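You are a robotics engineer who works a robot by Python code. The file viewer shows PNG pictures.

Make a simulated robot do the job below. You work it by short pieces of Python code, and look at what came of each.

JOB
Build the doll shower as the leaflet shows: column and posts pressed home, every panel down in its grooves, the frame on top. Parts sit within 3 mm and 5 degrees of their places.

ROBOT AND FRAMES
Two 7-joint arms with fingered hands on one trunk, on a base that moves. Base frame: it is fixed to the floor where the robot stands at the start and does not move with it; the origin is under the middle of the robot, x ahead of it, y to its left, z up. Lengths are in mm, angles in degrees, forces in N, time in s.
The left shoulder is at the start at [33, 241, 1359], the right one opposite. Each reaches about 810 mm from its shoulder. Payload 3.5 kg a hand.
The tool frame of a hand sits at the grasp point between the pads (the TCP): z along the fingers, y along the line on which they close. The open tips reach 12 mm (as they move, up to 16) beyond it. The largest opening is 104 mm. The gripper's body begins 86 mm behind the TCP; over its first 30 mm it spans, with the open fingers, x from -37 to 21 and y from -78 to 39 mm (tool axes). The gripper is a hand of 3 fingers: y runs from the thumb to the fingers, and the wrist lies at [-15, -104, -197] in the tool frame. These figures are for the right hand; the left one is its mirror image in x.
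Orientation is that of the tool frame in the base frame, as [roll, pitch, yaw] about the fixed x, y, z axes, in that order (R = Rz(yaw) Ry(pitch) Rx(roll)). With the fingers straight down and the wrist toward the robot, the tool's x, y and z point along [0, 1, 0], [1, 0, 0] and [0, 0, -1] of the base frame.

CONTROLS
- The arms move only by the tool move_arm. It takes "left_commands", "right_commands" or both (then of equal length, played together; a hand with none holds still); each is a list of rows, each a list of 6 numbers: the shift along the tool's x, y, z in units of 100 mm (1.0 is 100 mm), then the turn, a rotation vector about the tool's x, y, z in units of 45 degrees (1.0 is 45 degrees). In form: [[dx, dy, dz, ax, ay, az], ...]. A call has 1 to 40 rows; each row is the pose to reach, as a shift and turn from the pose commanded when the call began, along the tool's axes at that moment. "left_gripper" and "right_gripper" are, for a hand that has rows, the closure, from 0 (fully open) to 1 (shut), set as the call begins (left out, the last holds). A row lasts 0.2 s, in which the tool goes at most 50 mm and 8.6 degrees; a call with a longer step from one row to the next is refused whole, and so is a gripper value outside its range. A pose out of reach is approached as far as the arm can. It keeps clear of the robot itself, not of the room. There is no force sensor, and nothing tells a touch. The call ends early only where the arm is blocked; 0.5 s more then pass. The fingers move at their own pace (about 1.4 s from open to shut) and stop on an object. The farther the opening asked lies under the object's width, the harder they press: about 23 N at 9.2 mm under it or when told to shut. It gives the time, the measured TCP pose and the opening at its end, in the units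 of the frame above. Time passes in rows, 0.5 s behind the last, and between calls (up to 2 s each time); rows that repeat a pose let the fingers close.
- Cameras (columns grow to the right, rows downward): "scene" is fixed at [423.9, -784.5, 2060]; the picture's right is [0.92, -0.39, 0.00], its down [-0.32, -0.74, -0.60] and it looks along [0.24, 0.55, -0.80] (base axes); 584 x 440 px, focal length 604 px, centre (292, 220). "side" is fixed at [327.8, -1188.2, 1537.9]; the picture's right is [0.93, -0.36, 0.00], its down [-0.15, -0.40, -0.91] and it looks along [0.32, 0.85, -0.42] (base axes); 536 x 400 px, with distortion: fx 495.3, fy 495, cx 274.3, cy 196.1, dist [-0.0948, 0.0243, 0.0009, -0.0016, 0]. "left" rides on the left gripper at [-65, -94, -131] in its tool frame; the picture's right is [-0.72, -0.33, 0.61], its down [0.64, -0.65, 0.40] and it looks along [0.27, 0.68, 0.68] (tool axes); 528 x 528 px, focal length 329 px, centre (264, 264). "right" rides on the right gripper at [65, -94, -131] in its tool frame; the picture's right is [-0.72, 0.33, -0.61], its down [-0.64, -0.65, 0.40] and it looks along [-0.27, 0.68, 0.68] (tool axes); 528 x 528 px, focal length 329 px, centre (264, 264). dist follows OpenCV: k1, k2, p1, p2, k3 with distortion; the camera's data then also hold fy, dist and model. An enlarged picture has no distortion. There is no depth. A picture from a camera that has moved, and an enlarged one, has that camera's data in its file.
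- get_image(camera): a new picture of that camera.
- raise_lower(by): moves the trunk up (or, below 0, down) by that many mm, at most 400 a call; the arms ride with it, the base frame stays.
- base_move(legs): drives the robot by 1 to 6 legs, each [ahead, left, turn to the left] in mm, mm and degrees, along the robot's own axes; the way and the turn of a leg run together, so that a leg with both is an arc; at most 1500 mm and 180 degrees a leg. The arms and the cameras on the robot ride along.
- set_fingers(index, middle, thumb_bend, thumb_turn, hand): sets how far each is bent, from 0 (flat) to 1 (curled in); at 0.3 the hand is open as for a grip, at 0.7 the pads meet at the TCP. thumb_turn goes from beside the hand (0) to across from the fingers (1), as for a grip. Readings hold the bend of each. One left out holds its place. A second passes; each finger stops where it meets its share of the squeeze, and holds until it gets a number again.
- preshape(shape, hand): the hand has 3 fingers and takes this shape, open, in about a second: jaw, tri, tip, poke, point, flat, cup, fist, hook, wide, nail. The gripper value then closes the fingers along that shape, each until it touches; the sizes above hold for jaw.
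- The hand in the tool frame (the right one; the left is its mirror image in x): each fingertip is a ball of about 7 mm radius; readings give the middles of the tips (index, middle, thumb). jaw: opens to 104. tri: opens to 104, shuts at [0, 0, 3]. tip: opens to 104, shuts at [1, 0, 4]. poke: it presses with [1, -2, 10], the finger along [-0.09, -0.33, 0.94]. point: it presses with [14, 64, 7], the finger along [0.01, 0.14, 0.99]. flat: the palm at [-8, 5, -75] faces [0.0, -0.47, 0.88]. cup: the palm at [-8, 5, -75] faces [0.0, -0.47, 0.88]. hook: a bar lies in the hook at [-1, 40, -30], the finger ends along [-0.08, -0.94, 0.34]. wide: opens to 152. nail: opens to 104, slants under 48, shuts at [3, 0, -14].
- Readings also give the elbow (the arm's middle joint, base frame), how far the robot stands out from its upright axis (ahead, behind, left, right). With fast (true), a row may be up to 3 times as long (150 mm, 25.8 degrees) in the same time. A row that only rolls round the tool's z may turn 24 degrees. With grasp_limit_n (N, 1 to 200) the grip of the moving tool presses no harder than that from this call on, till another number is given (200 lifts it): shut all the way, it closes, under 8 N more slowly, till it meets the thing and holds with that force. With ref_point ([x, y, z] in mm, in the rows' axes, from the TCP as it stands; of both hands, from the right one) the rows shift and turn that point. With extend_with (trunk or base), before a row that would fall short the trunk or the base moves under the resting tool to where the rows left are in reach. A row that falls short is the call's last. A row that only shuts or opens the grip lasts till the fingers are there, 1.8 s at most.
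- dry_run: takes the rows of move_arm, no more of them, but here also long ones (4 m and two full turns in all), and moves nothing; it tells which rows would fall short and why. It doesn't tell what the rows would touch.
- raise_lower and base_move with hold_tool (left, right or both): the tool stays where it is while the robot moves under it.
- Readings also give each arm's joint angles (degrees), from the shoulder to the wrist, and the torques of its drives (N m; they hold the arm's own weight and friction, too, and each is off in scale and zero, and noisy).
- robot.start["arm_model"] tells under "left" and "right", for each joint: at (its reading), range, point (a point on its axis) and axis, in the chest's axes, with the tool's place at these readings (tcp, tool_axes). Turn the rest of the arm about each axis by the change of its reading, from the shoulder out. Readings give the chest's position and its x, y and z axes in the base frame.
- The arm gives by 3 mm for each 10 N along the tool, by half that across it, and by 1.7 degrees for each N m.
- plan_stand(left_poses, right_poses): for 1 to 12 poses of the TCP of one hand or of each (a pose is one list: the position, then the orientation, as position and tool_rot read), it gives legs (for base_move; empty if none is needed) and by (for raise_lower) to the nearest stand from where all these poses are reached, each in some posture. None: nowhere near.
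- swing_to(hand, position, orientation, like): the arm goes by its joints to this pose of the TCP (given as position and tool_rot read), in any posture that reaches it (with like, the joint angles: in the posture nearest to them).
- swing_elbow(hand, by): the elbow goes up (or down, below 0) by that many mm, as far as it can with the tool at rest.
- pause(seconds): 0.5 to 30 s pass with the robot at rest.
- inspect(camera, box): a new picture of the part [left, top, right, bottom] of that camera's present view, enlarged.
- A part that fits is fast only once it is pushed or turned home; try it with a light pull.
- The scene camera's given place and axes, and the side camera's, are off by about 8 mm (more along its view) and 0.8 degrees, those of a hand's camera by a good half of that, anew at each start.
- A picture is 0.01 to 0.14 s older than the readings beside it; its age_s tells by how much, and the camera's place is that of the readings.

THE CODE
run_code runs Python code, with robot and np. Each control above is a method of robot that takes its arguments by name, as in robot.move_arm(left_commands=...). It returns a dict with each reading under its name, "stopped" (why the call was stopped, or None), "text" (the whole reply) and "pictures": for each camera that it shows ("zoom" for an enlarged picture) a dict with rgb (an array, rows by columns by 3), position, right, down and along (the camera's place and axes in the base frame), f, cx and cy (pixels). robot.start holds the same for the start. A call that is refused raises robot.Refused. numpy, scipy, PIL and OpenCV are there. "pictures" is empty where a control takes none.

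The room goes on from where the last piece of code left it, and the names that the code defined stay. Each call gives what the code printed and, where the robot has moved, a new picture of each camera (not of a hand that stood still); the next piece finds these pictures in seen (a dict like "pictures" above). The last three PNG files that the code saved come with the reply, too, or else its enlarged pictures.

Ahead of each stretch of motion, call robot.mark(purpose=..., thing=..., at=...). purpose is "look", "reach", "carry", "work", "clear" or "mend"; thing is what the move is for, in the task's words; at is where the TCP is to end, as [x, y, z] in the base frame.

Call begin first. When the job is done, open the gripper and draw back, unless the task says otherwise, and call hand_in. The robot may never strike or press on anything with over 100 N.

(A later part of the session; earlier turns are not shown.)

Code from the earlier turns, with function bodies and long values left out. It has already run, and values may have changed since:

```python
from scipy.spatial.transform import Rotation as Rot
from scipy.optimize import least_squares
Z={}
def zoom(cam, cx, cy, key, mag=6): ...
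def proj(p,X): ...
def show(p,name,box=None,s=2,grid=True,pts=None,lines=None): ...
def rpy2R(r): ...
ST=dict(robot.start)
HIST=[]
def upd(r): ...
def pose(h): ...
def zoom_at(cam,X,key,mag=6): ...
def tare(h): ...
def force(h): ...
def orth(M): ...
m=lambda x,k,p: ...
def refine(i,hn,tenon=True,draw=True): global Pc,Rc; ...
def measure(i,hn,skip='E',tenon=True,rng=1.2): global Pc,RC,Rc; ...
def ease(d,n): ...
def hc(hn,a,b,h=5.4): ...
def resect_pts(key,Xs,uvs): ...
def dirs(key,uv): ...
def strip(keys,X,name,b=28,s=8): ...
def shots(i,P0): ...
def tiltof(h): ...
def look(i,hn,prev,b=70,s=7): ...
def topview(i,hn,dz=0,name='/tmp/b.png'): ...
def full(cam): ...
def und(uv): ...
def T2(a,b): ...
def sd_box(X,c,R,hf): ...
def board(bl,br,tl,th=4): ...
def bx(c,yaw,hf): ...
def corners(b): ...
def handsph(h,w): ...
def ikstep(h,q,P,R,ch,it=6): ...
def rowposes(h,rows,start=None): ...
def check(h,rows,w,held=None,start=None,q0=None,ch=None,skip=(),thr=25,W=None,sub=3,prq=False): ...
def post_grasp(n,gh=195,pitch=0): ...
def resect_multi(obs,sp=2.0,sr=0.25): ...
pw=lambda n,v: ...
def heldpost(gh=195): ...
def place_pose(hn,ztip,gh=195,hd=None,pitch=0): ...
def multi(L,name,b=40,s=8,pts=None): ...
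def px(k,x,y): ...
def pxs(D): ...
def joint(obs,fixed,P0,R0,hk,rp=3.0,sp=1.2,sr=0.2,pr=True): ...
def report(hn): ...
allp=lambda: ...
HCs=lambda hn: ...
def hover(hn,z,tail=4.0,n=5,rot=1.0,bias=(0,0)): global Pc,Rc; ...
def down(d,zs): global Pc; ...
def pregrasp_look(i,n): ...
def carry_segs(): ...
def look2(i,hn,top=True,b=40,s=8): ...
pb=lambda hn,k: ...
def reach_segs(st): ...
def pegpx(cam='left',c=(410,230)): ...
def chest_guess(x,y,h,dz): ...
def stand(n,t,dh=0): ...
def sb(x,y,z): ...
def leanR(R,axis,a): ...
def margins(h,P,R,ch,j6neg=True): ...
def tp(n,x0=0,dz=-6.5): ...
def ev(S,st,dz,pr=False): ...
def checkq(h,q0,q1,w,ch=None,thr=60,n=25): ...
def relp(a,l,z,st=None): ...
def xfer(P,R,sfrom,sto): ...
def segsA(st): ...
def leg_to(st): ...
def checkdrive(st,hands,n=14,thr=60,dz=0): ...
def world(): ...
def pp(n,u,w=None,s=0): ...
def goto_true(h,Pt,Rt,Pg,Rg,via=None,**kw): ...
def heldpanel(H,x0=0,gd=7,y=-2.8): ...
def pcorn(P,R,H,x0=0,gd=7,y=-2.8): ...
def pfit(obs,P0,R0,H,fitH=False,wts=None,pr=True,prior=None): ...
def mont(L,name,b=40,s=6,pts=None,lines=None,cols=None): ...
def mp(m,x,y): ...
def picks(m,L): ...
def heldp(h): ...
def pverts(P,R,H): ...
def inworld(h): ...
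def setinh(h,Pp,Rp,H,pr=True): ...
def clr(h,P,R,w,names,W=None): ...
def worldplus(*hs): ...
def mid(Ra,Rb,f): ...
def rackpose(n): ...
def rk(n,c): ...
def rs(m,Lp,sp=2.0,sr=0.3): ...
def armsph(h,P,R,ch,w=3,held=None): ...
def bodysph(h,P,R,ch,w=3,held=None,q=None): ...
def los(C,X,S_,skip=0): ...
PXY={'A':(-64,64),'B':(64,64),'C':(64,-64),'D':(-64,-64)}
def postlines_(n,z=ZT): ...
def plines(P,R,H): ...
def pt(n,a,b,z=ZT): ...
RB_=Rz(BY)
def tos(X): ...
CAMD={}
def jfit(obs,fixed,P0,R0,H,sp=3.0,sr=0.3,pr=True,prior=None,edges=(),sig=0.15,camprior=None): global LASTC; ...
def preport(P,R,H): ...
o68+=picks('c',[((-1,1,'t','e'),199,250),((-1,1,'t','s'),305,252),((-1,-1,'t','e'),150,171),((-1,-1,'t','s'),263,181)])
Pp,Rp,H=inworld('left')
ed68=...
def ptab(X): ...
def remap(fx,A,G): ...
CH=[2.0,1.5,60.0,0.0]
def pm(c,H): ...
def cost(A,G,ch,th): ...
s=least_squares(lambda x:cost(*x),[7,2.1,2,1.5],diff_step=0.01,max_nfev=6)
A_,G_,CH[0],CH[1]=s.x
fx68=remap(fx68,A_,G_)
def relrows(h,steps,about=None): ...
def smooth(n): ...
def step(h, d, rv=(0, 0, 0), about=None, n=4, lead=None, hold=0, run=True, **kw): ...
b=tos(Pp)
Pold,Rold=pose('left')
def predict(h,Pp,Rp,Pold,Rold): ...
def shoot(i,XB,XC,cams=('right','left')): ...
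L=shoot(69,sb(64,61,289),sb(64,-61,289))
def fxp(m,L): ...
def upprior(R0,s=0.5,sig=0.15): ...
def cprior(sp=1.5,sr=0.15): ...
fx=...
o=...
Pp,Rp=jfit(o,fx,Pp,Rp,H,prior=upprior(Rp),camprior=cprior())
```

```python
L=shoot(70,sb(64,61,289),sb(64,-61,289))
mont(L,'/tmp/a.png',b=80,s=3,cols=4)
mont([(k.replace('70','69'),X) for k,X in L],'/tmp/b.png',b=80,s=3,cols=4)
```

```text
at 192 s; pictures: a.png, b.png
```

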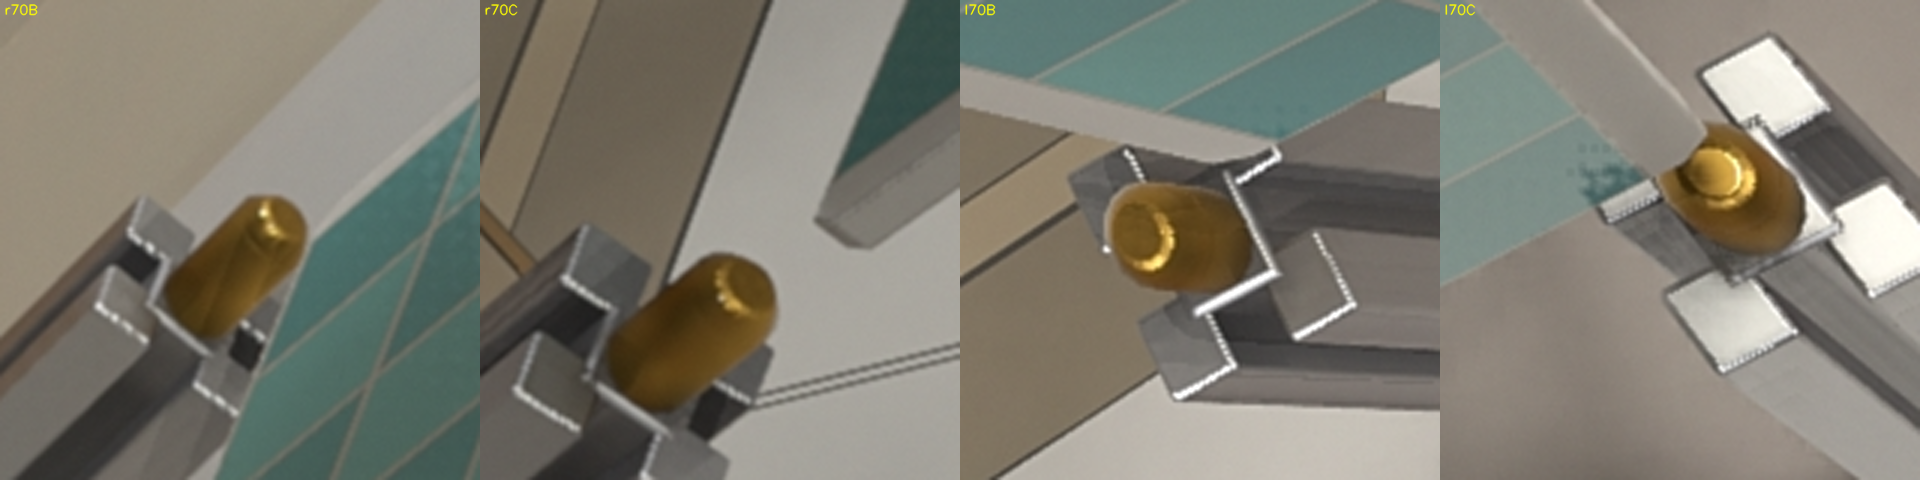

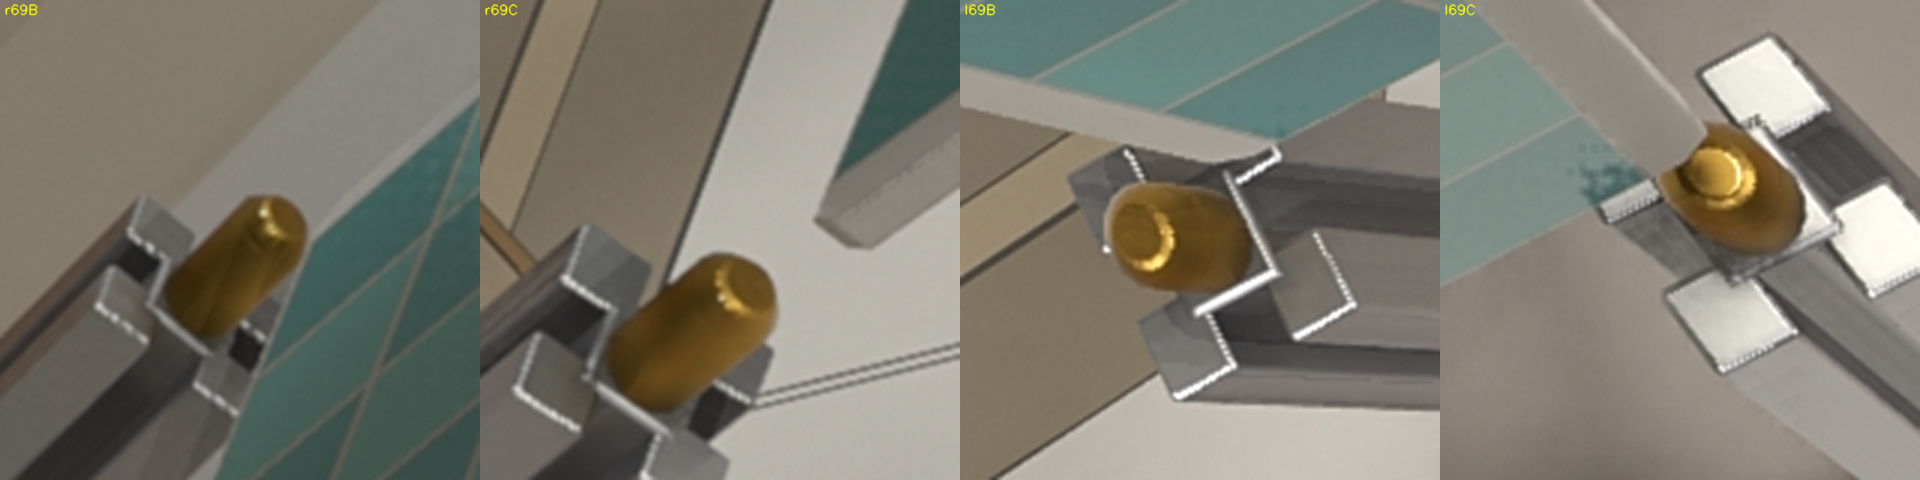

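```python
b=tos(Pp); Pold,Rold=pose('left')
step('left',(64.1-b[0],0-b[1],283.6-b[2]),n=7,lead=0.45)
Pp,Rp=predict('left',Pp,Rp,Pold,Rold); preport(Pp,Rp,H)
L=shoot(71,sb(64,61,283),sb(64,-61,283))
mont(L,'/tmp/a.png',b=80,s=5,cols=2)
```

```text
t 193.8 moved [  0.2   6.6 -16.8] tips [[-5.7, 4.3, 4.4], [10.7, 6.9, 3.7], [-1.1, -8.9, 2.7]] w 0.0
  corner -1 bottom [ 64.77 -59.37 281.73] top [ 76.76 -60.77 558.77]
  corner 1 bottom [ 65.52  60.63 282.31] top [ 77.51  59.22 559.34]
  up [ 2.48 -0.29] yaw 89.64
at 194 s; pictures: scene, left, side, a.png
```

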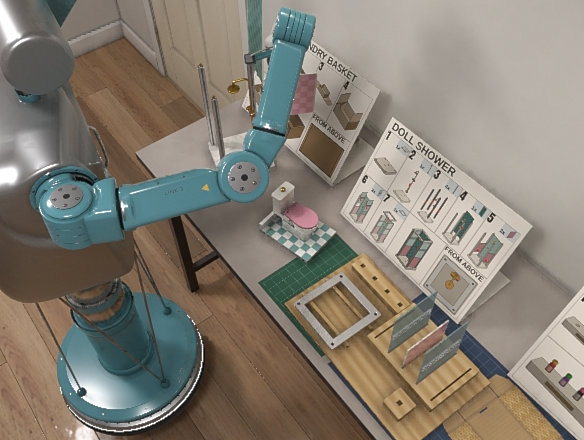

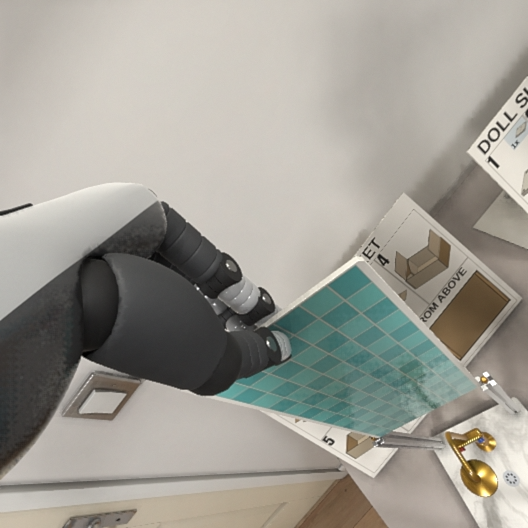

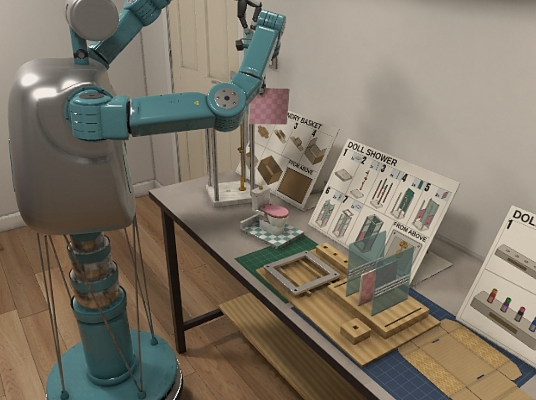

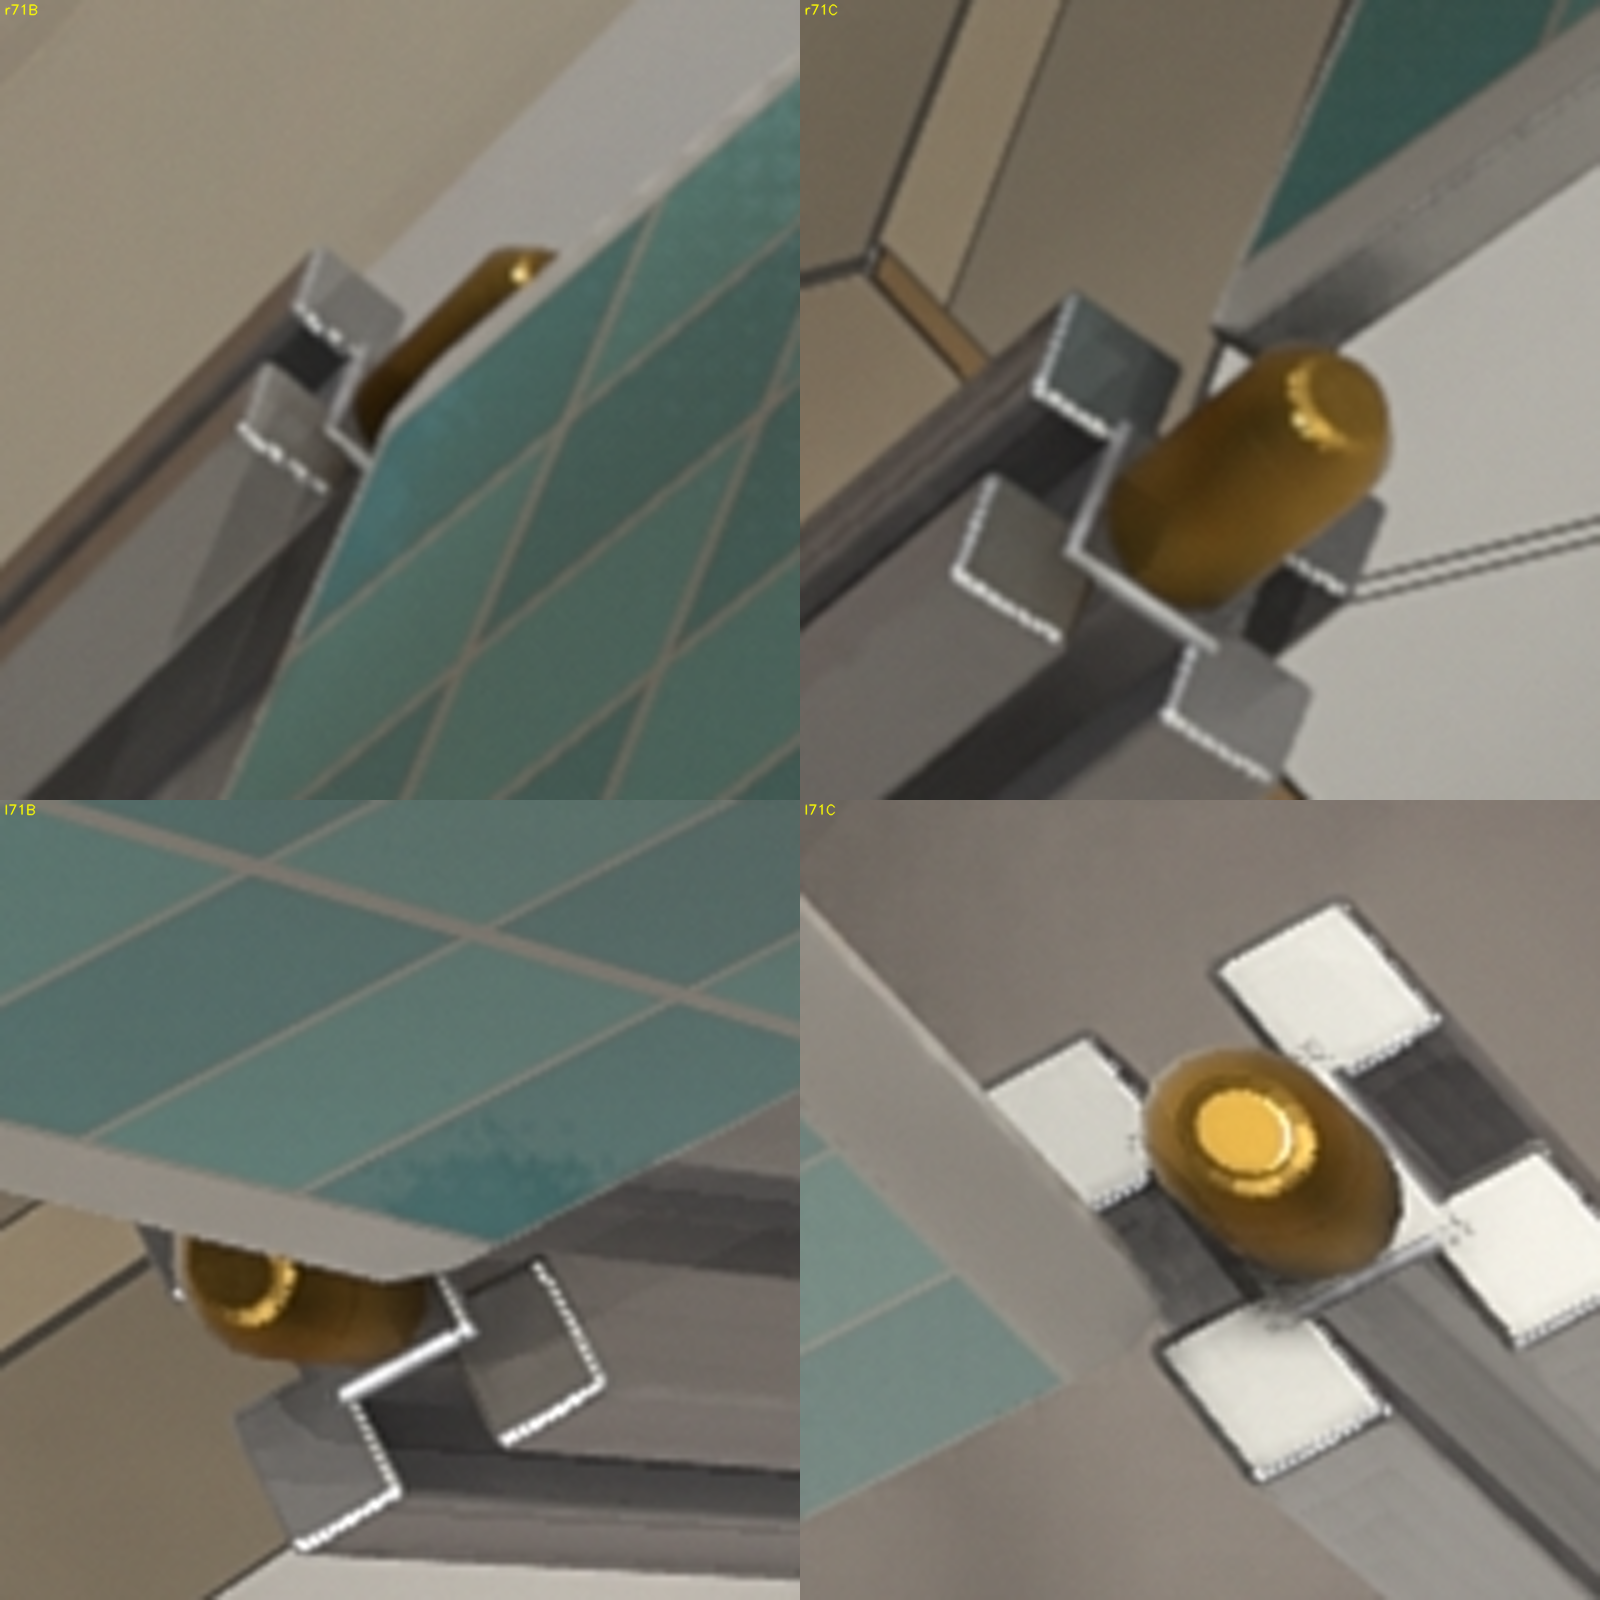

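```python
fx=fxp('a',[('B',-7,-7,238,430),('B',-2,-7,326,492),('B',-7,7,318,245),('B',-7,-2,267,362),('B',-7,2,294,306),
('C',-7,-7,952,573),('C',-2,-7,1060,640),('C',2,-7,1163,714),('C',7,-7,1270,780),('C',-7,-2,993,474),('C',-7,2,1034,388),('C',-7,7,1073,290),('C',7,2,1352,595),
('B',-7,7,300,1551),('B',-7,-7,606,1382),('B',-7,2,401,1491),('B',-7,-2,502,1445),('B',-2,7,237,1417),('B',-2,-7,537,1262),
('C',-7,7,1260,1483),('C',-2,7,1155,1350),('C',-7,2,1391,1413),('C',-7,-2,1517,1348),('C',7,-7,1341,898),('C',7,-2,1212,968),('C',2,-7,1443,1018),('C',-2,-7,1540,1146),('C',7,2,1086,1032)])
o=picks('a',[((1,1,'b','e'),388,420),((1,1,'b','s'),432,360),((-1,1,'b','e'),1211,325),((1,1,'b','e'),443,1270),((1,1,'b','s'),385,1282),((-1,1,'b','s'),1157,1310),((-1,1,'b','e'),1122,1355)])
def eds(m,L):
    out=[]
    for c,x,y in L:
        k,uv=mp(m,x,y); out.append((k,c,uv))
    return out
BOT=lambda sy:((-1,sy,'b','e'),(1,sy,'b','e'))
SIDE=lambda sx,sy:((sx,sy,'b','s'),(sx,sy,'t','s'))
e=eds('a',[(BOT(1),222,795),(BOT(1),1350,5),(BOT(1),795,1092),(BOT(1),805,1513),(SIDE(-1,-1),1595,165),(SIDE(1,1),5,1187)])
Pp,Rp=jfit(o,fx,Pp,Rp,H,prior=upprior(Rp),camprior=cprior(),edges=e); preport(Pp,Rp,H)
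```

```text
panel res [[0.1, -0.0], [-0.0, 0.3], [0.1, 0.0], [0.2, -0.0], [-0.3, 0.3], [0.3, 0.1], [-0.1, -0.0]]
fixed rms 0.12 [(25, [0.1, 0.3])] edges [-0.05 -0.18 -0.01  0.05  0.    0.09]
 cam left [-2.01  0.76 -1.4  -0.13 -0.34 -0.25]
 cam right [-2.93  0.23 -1.66  0.16 -0.22 -0.1 ]
  corner -1 bottom [ 63.09 -58.36 281.24] top [ 78.16 -62.92 558.09]
  corner 1 bottom [ 63.44  61.63 283.2 ] top [ 78.51  57.06 560.05]
  up [ 3.11 -0.94] yaw 89.83
at 194 s; pictures: none, as the robot has not moved
```

```python
Pold,Rold=pose('left'); tare('left')
step('left',(1.1,-1.4,-2.8),n=3,lead=0.5)
force('left')
Pp,Rp=predict('left',Pp,Rp,Pold,Rold); preport(Pp,Rp,H)
L=shoot(72,sb(64,61,283),sb(64,-61,283))
mont(L,'/tmp/a.png',b=80,s=5,cols=2)
```

```text
t 194.6 moved [ 1.  -1.2 -1.2] tips [[-5.7, 4.3, 4.4], [10.7, 6.9, 3.7], [-1.1, -8.9, 2.7]] w 0.0
  force on the world ~ [-0.1 -0.  -0.7] res [-0.  -0.1  0.   0.  -0.  -0.   0. ]
  corner -1 bottom [ 64.17 -59.62 280.04] top [ 79.25 -64.16 556.89]
  corner 1 bottom [ 64.31  60.36 282.  ] top [ 79.39  55.82 558.85]
  up [ 3.12 -0.94] yaw 89.93
at 195 s; pictures: scene, side, a.png
```

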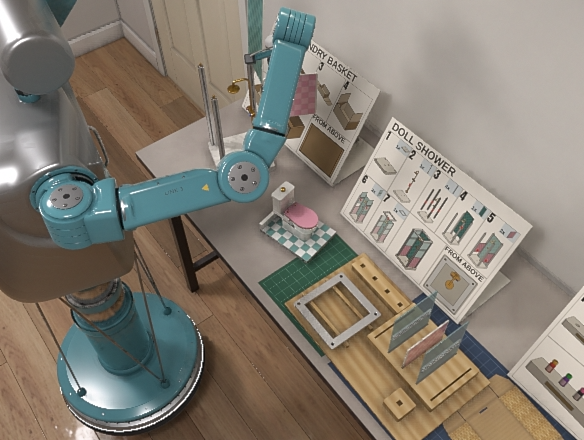

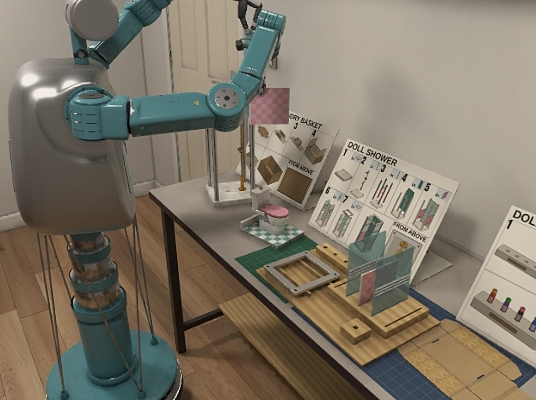

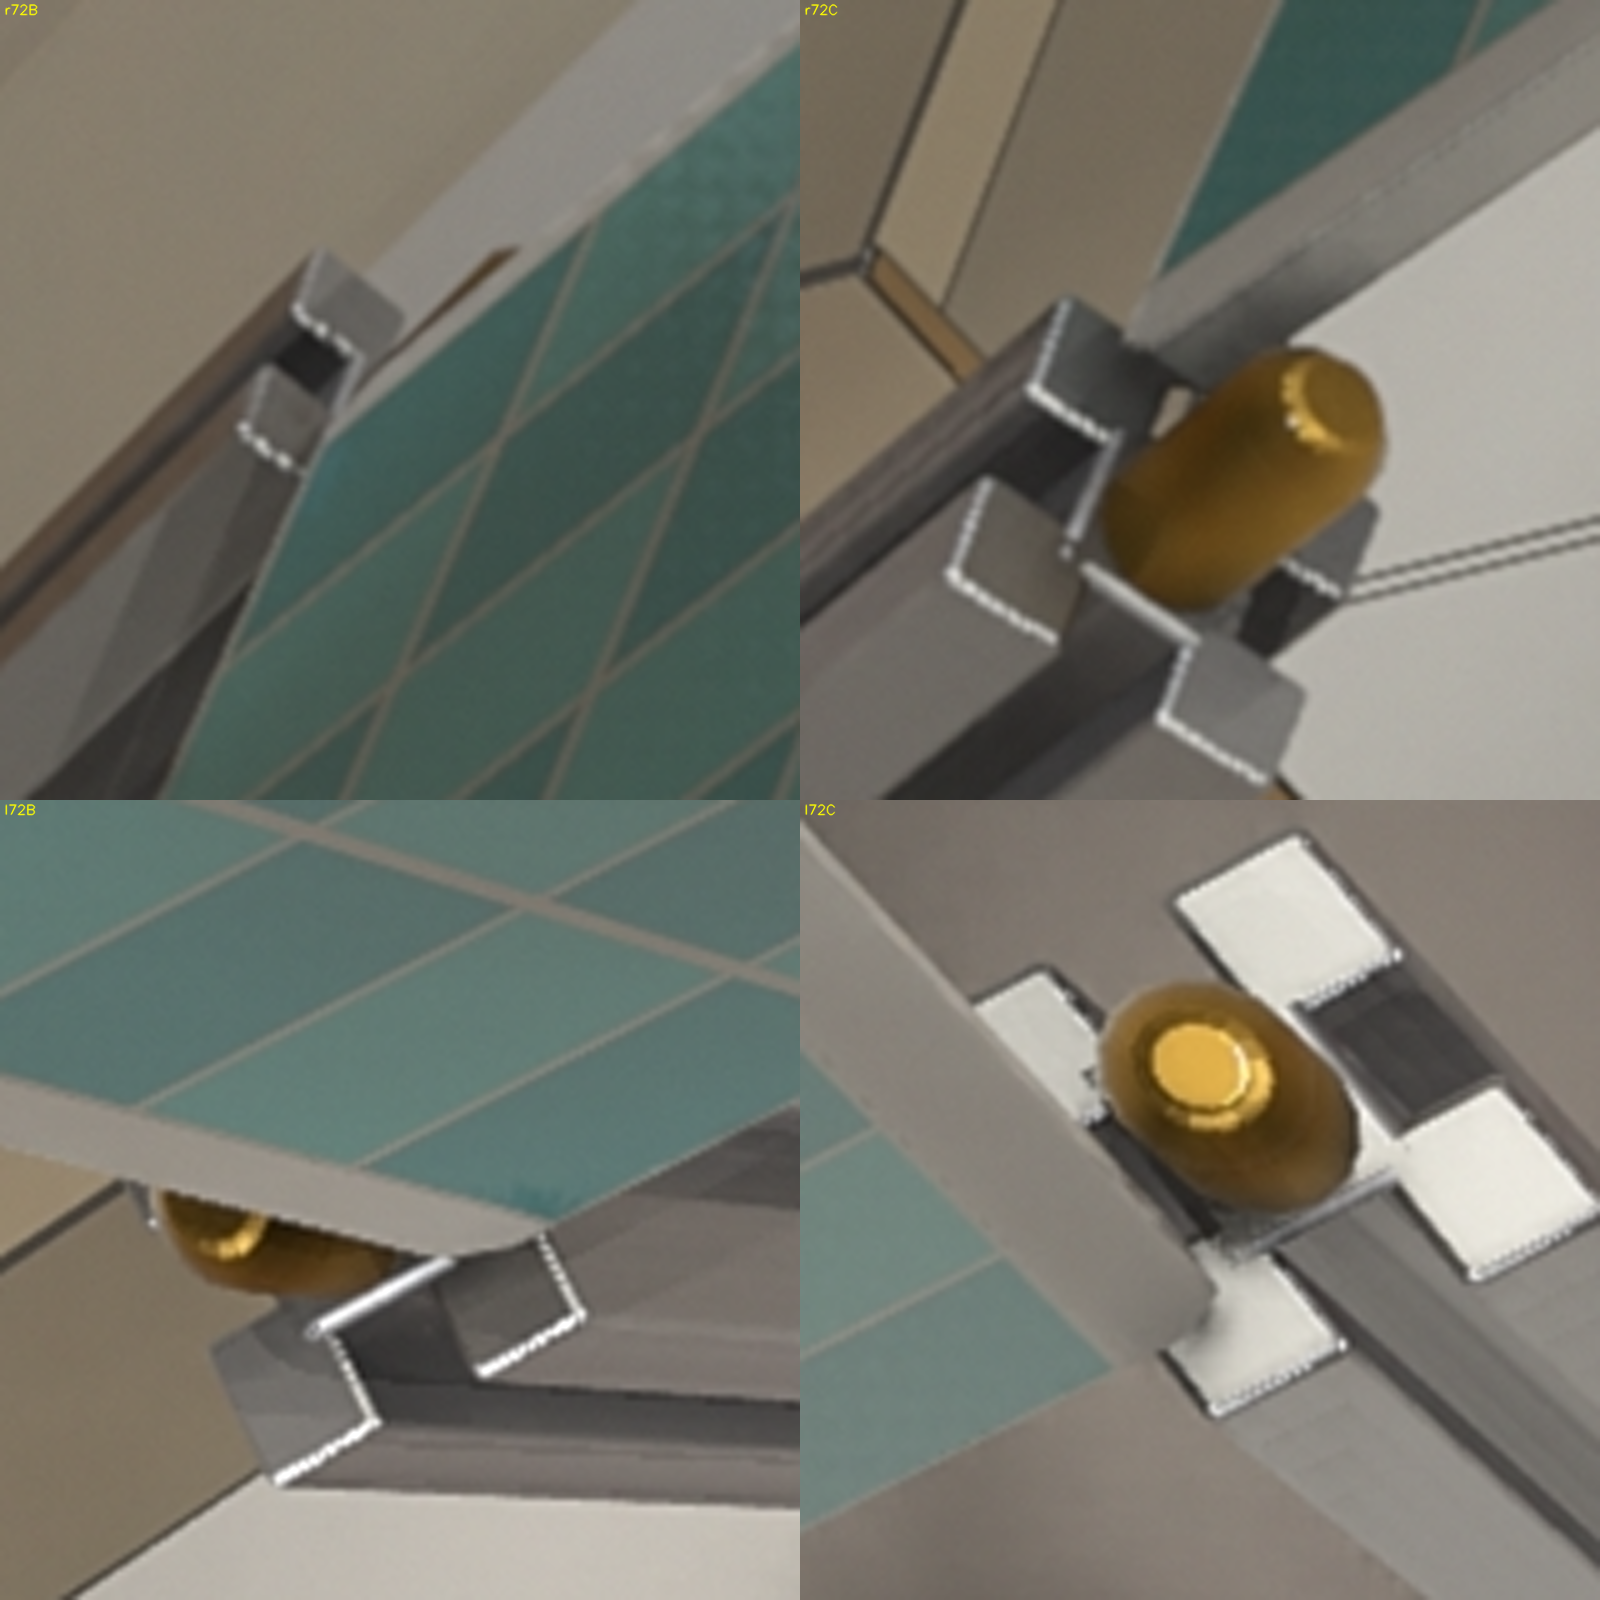

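```python
fx=fxp('a',[('B',-7,-7,238,431),('B',-7,7,319,246),('B',-7,-2,267,363),('B',-7,2,294,308),
('C',-7,-7,947,575),('C',-2,-7,1056,642),('C',2,-7,1158,718),('C',7,-7,1265,783),('C',-7,-2,987,476),('C',-7,2,1029,391),('C',-7,7,1066,295),('C',7,2,1346,598),
('B',-7,7,275,1486),('B',-7,-7,586,1315),('B',-7,2,380,1423),('B',-7,-2,481,1379),('B',-2,7,211,1352),
('C',-7,7,1213,1418),('C',-7,2,1347,1348),('C',-7,-2,1473,1283),('C',7,-7,1298,829),('C',7,-2,1170,902),('C',2,-7,1402,955),('C',-2,-7,1500,1080),('C',7,2,1044,965)])
o=picks('a',[((1,1,'b','e'),328,422),((-1,1,'b','e'),1121,342),((1,1,'b','e'),515,1243),((1,1,'b','s'),455,1257),((-1,1,'b','s'),1215,1297),((-1,1,'b','e'),1180,1338)])
e=eds('a',[(BOT(1),162,795),(BOT(1),1278,5),(BOT(1),795,1102),(BOT(1),805,1533),(SIDE(-1,-1),1595,130),(SIDE(1,1),5,1145)])
Pp,Rp=jfit(o,fx,Pp,Rp,H,prior=upprior(Rp,2),camprior=cprior(),edges=e); preport(Pp,Rp,H)
zoom('left',361,260,'l72t'); zoom('left',275,335,'l72f',4); zoom('right',480,30,'r72e')
mont([('l68t',(264,264)),('l72t',(264,264))],'/tmp/c.png',b=100,s=3)
show(Z['l72f'],'/tmp/b.png',s=2,grid=False)
```

```text
panel res [[-0.2, 0.3], [0.1, 0.0], [-0.2, 0.1], [-0.5, 0.3], [0.4, -0.2], [-0.0, -0.1]]
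fixed rms 0.11 [] edges [ 0.11  0.07  0.   -0.19  0.1  -0.08]
 cam left [-3.38  0.74 -0.58 -0.08 -0.22 -0.26]
 cam right [-2.84  0.61 -1.64  0.14 -0.21 -0.1 ]
  corner -1 bottom [ 60.81 -60.05 280.05] top [ 79.19 -64.4  556.7 ]
  corner 1 bottom [ 61.26  59.93 281.9 ] top [ 79.64  55.59 558.56]
  up [ 3.8 -0.9] yaw 89.79
at 195 s; pictures: c.png, b.png
```

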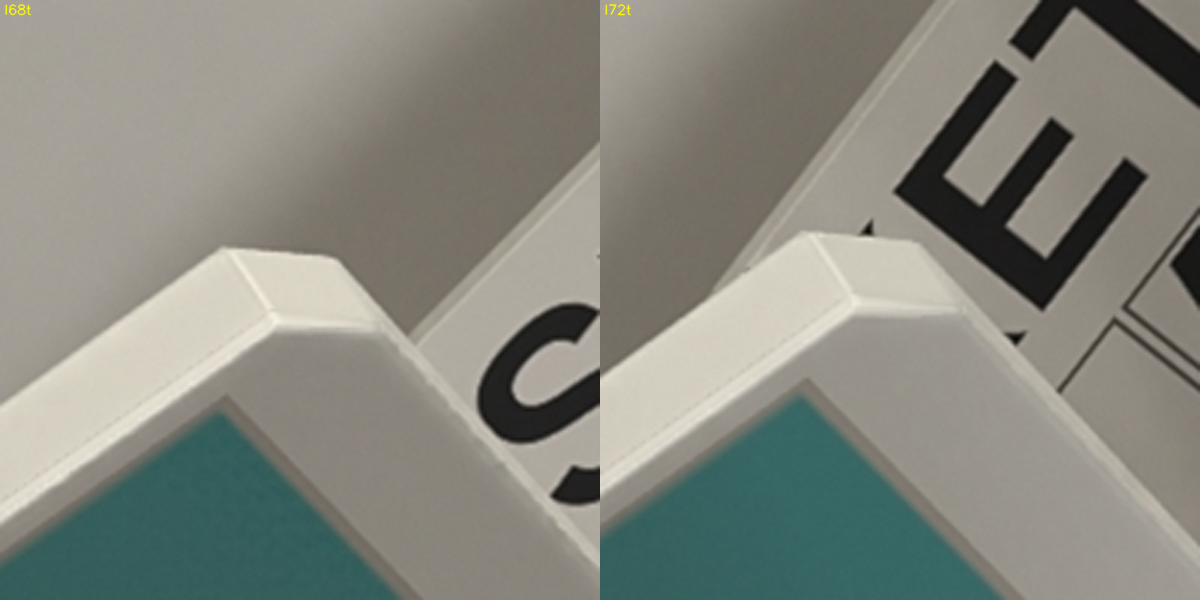

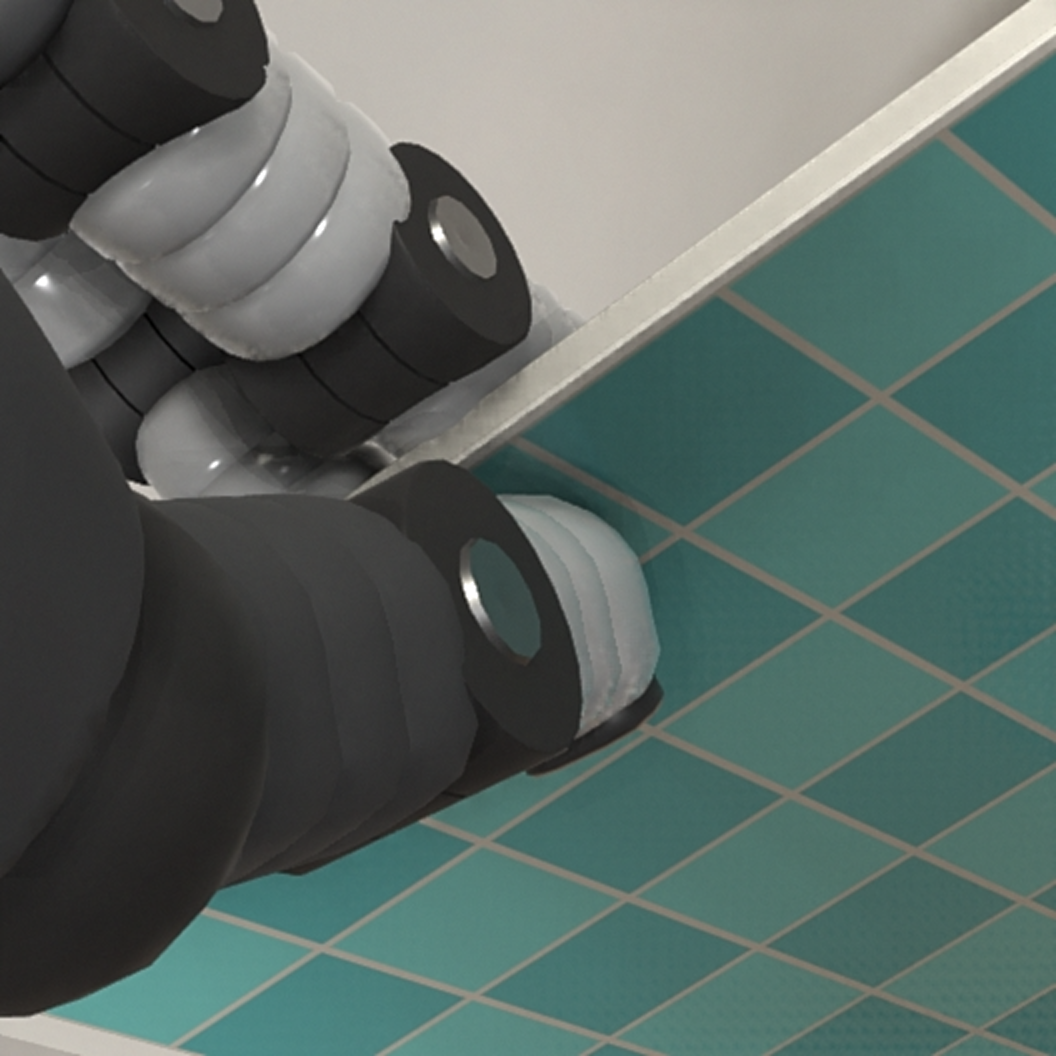

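```python
Pold,Rold=pose('left')
st=[(RB_@np.array(d),np.zeros(3)) for d in [(0.2,0,1.3),(1.2,0,2.3),(2.4,0,2.3),(3.0,0,2.0),(3.0,0,1.8)]]
r=robot.move_arm(left_commands=relrows('left',st)); upd(r); print(ST['clock'],RB_.T@(pose('left')[0]-Pold),ST['left_fingertips'])
Pp,Rp=predict('left',Pp,Rp,Pold,Rold); preport(Pp,Rp,H)
L=shoot(73,sb(64,61,283),sb(64,-61,283))
mont(L,'/tmp/a.png',b=80,s=5,cols=2)
print(r['text'][:300])
```

```text
195.7 [ 1.12 -0.33  1.3 ] [[-5.7, 4.3, 4.4], [10.7, 6.9, 3.7], [-1.1, -8.9, 2.7]]
  corner -1 bottom [ 61.96 -60.85 281.44] top [ 80.31 -64.72 558.11]
  corner 1 bottom [ 62.41  59.14 283.09] top [ 80.76  55.27 559.76]
  up [ 3.79 -0.8 ] yaw 89.79
clock: 195.7
left_position: [825.2, 370.9, 1352.7]
left_tool_rot: [179.9, -0.3, 89.9]
left_gripper_width: 0.0
left_shape: jaw
left_bend: [0.68, 0.71, 0.69, 1.0]
left_fingertips: [[-5.7, 4.3, 4.4], [10.7, 6.9, 3.7], [-1.1, -8.9, 2.7]]
left_joint angles: [137.4, 17.9, -99.5, 56.5, 99.2, -84.3, 35.0]
l
at 196 s; pictures: scene, side, a.png
```

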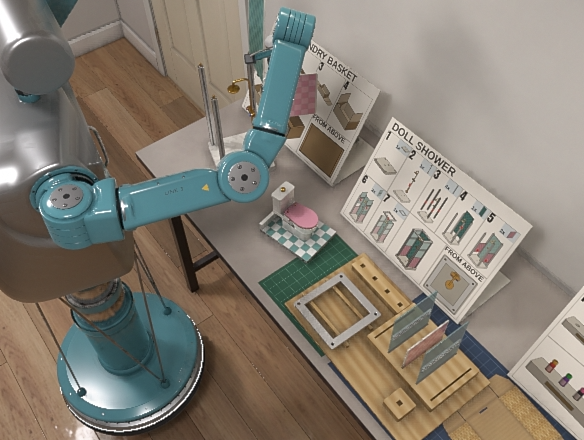

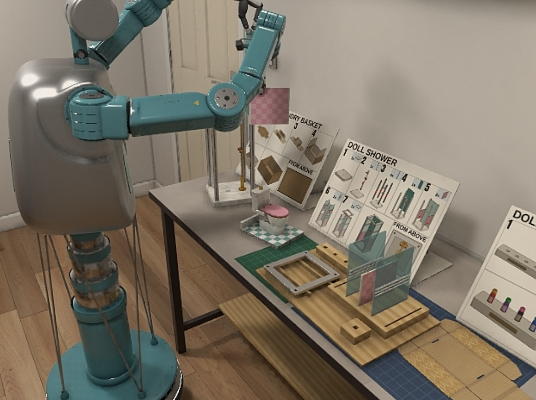

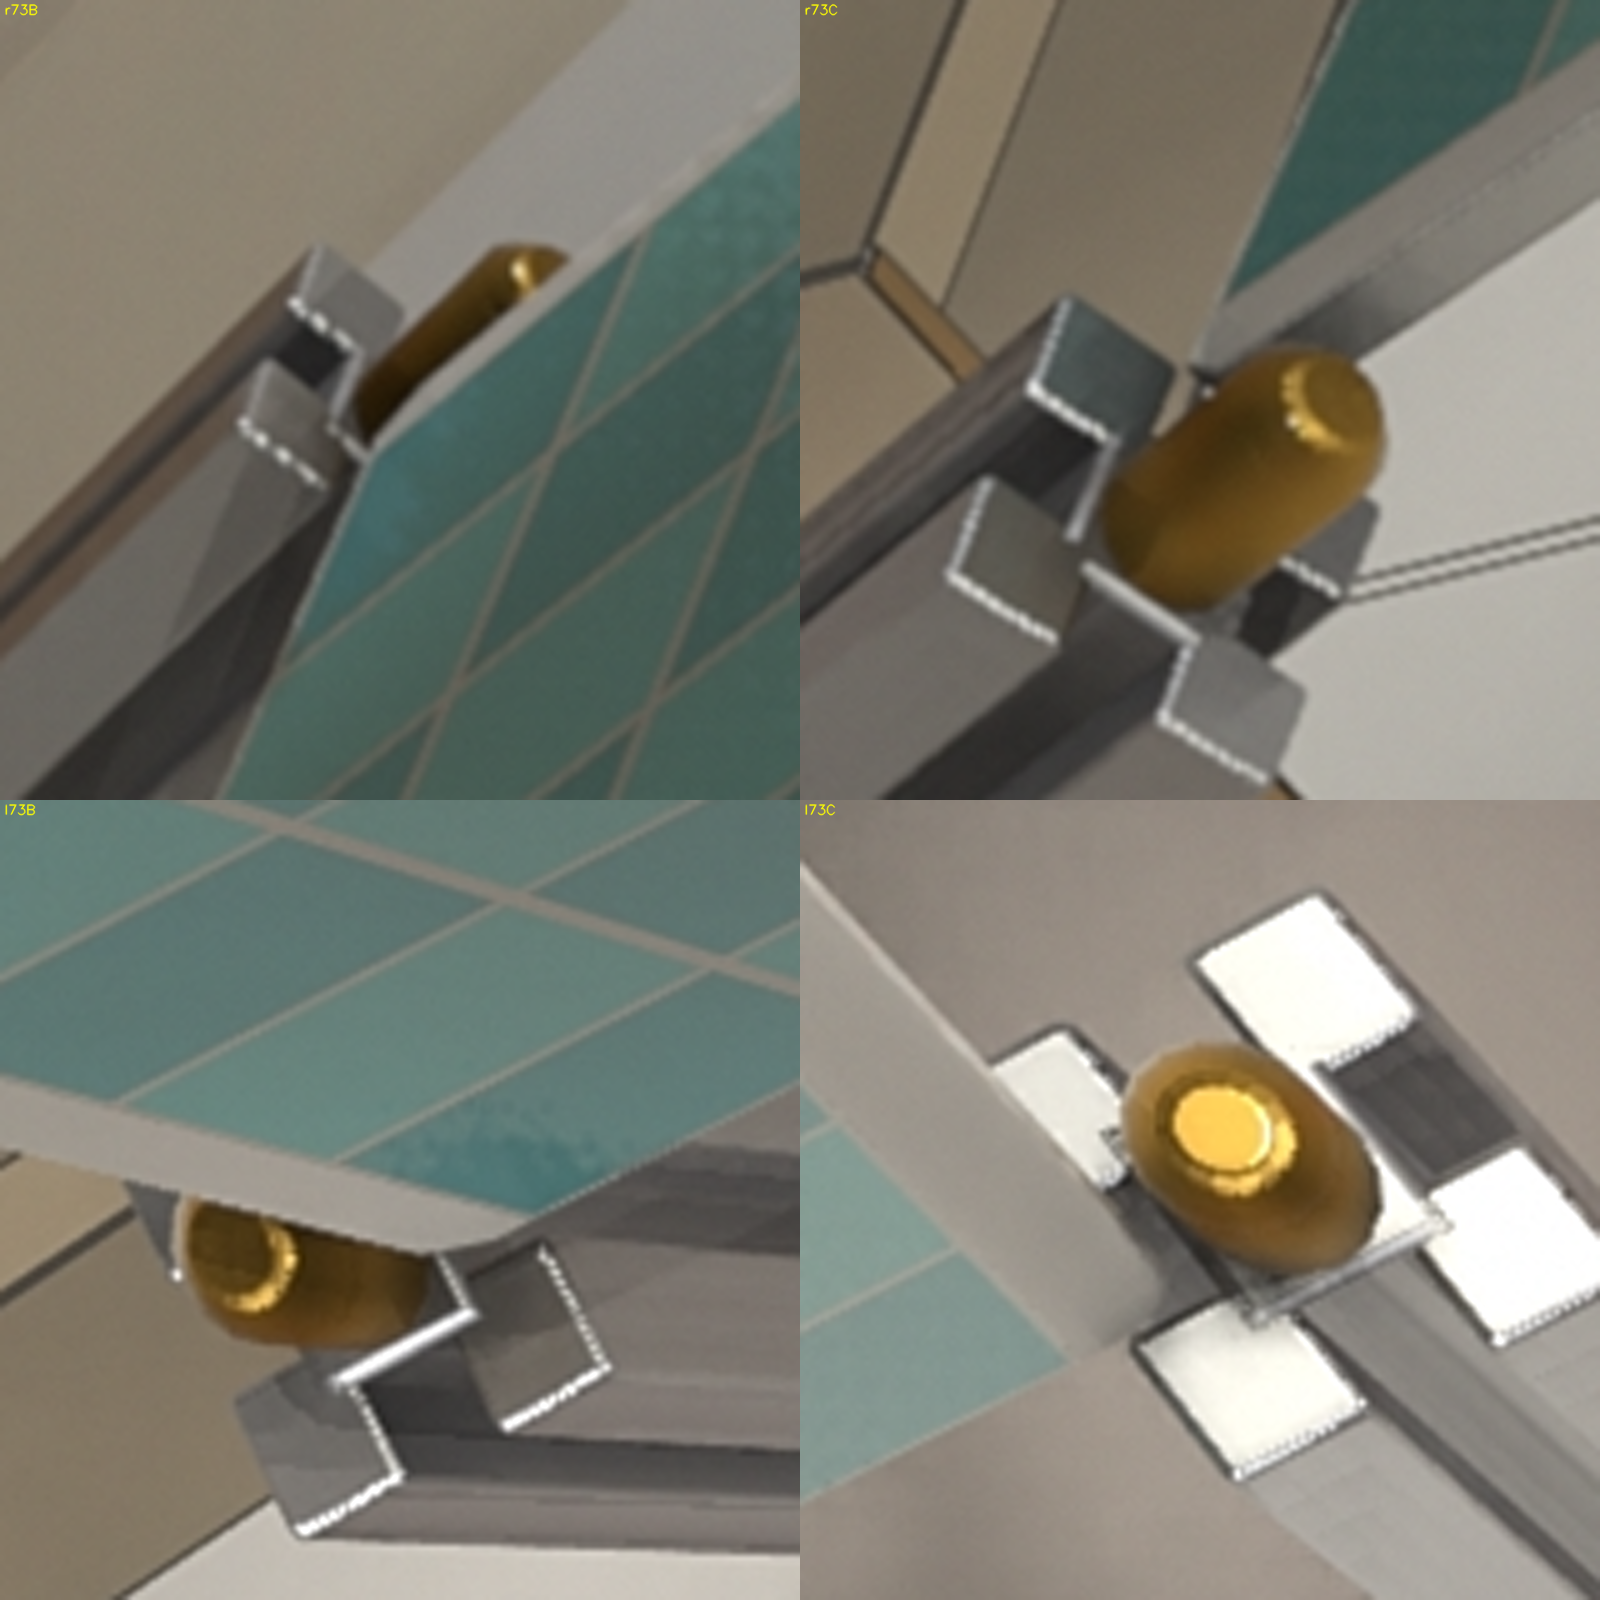

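```python
fx=fxp('a',[('B',-7,-7,238,425),('B',-2,-7,323,487),('B',-7,7,318,241),('B',-7,-2,266,358),('B',-7,2,292,303),
('C',-7,-7,947,575),('C',-2,-7,1056,642),('C',2,-7,1158,718),('C',7,-7,1265,783),('C',-7,-2,987,476),('C',-7,2,1029,391),('C',-7,7,1066,293),('C',7,2,1346,598),
('B',-7,7,300,1537),('B',-7,-7,612,1367),('B',-7,2,405,1476),('B',-7,-2,505,1431),('B',-2,7,236,1403),('B',-2,-7,541,1247),
('C',-7,7,1237,1481),('C',-2,7,1131,1347),('C',-7,2,1368,1406),('C',-7,-2,1497,1346),('C',7,-7,1317,888),('C',7,-2,1188,961),('C',2,-7,1420,1013),('C',-2,-7,1520,1141),('C',7,2,1065,1022)])
o=picks('a',[((1,1,'b','e'),372,443),((1,1,'b','s'),420,380),((-1,1,'b','e'),1188,363),((1,1,'b','e'),487,1240),((1,1,'b','s'),432,1253),((-1,1,'b','s'),1165,1290),((-1,1,'b','e'),1130,1335)])
e=eds('a',[(BOT(1),217,795),(BOT(1),1342,5),(BOT(1),795,1087),(BOT(1),805,1500),(SIDE(-1,-1),1595,202),(SIDE(1,1),5,1146)])
Pp,Rp=jfit(o,fx,Pp,Rp,H,prior=upprior(Rp,2),camprior=cprior(),edges=e); preport(Pp,Rp,H)
P,R=pose('left'); print(P+R@np.array([-65,-94,-131.]))
for k in ['l69B','l69C','l70B','l71B','l71C','l72B','l72C','l72t','l73B','l73C']: print(k,Z[k]['position'],Z[k]['age_s'])
for h_ in HIST[-6:]: print(h_['clock'],np.round(np.array(h_['left_position'])+rpy2R(h_['left_tool_rot'])@np.array([-65,-94,-131.]),1))
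```

```text
panel res [[0.0, -0.1], [-0.2, 0.4], [0.0, 0.1], [-0.0, 0.1], [-0.6, 0.3], [0.4, -0.0], [-0.0, -0.1]]
fixed rms 0.12 [(18, [0.3, -0.3])] edges [ 0.03 -0.2  -0.05 -0.06  0.11 -0.09]
 cam left [-2.43 -0.1   1.12 -0.06 -0.28 -0.3 ]
 cam right [-2.75  0.49 -1.63  0.15 -0.19 -0.12]
  corner -1 bottom [ 63.23 -59.52 280.44] top [ 82.26 -64.14 557.05]
  corner 1 bottom [ 63.4   60.46 282.43] top [ 82.43  55.85 559.04]
  up [ 3.93 -0.95] yaw 89.92
[ 730.86  305.38 1483.19]
l69B [ 730.1  299.3 1500.1] 0.046
l69C [ 730.1  299.3 1500.1] 0.046
l70B [ 730.1  299.3 1500.1] 0.046
l71B [ 727.4  305.9 1484.2] 0.016
l71C [ 727.4  305.9 1484.2] 0.016
l72B [ 730.3  305.3 1482.1] 0.034
l72C [ 730.3  305.3 1482.1] 0.034
l72t [ 730.3  305.3 1482.1] 0.034
l73B [ 731.4  306.3 1481.2] 0.019
l73C [ 731.4  306.3 1481.2] 0.019
187.0 [ 875.6 -266.9 1522. ]
190.6 [ 726.4  295.1 1522. ]
192.2 [ 728.7  299.4 1499.7]
193.8 [ 728.7  307.  1483. ]
194.6 [ 729.8  305.6 1481.8]
195.7 [ 730.9  305.4 1483.2]
at 196 s; pictures: none, as the robot has not moved
```

```python
st=[(RB_@np.array(d),np.zeros(3)) for d in [(0.4,-0.1,0),(0.9,-0.3,0),(1.3,-0.4,0)]]
r=robot.move_arm(left_commands=relrows('left',st)); upd(r); print(ST['clock'],ST['left_fingertips'])
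Pp=Pp+st[-1][0]
L=shoot(74,sb(64,61,283),sb(64,-61,283))
mont(L,'/tmp/a.png',b=80,s=5,cols=2)
```

```text
196.4 [[-5.7, 4.3, 4.4], [10.7, 6.9, 3.7], [-1.1, -8.9, 2.7]]
at 196 s; pictures: scene, side, a.png
```

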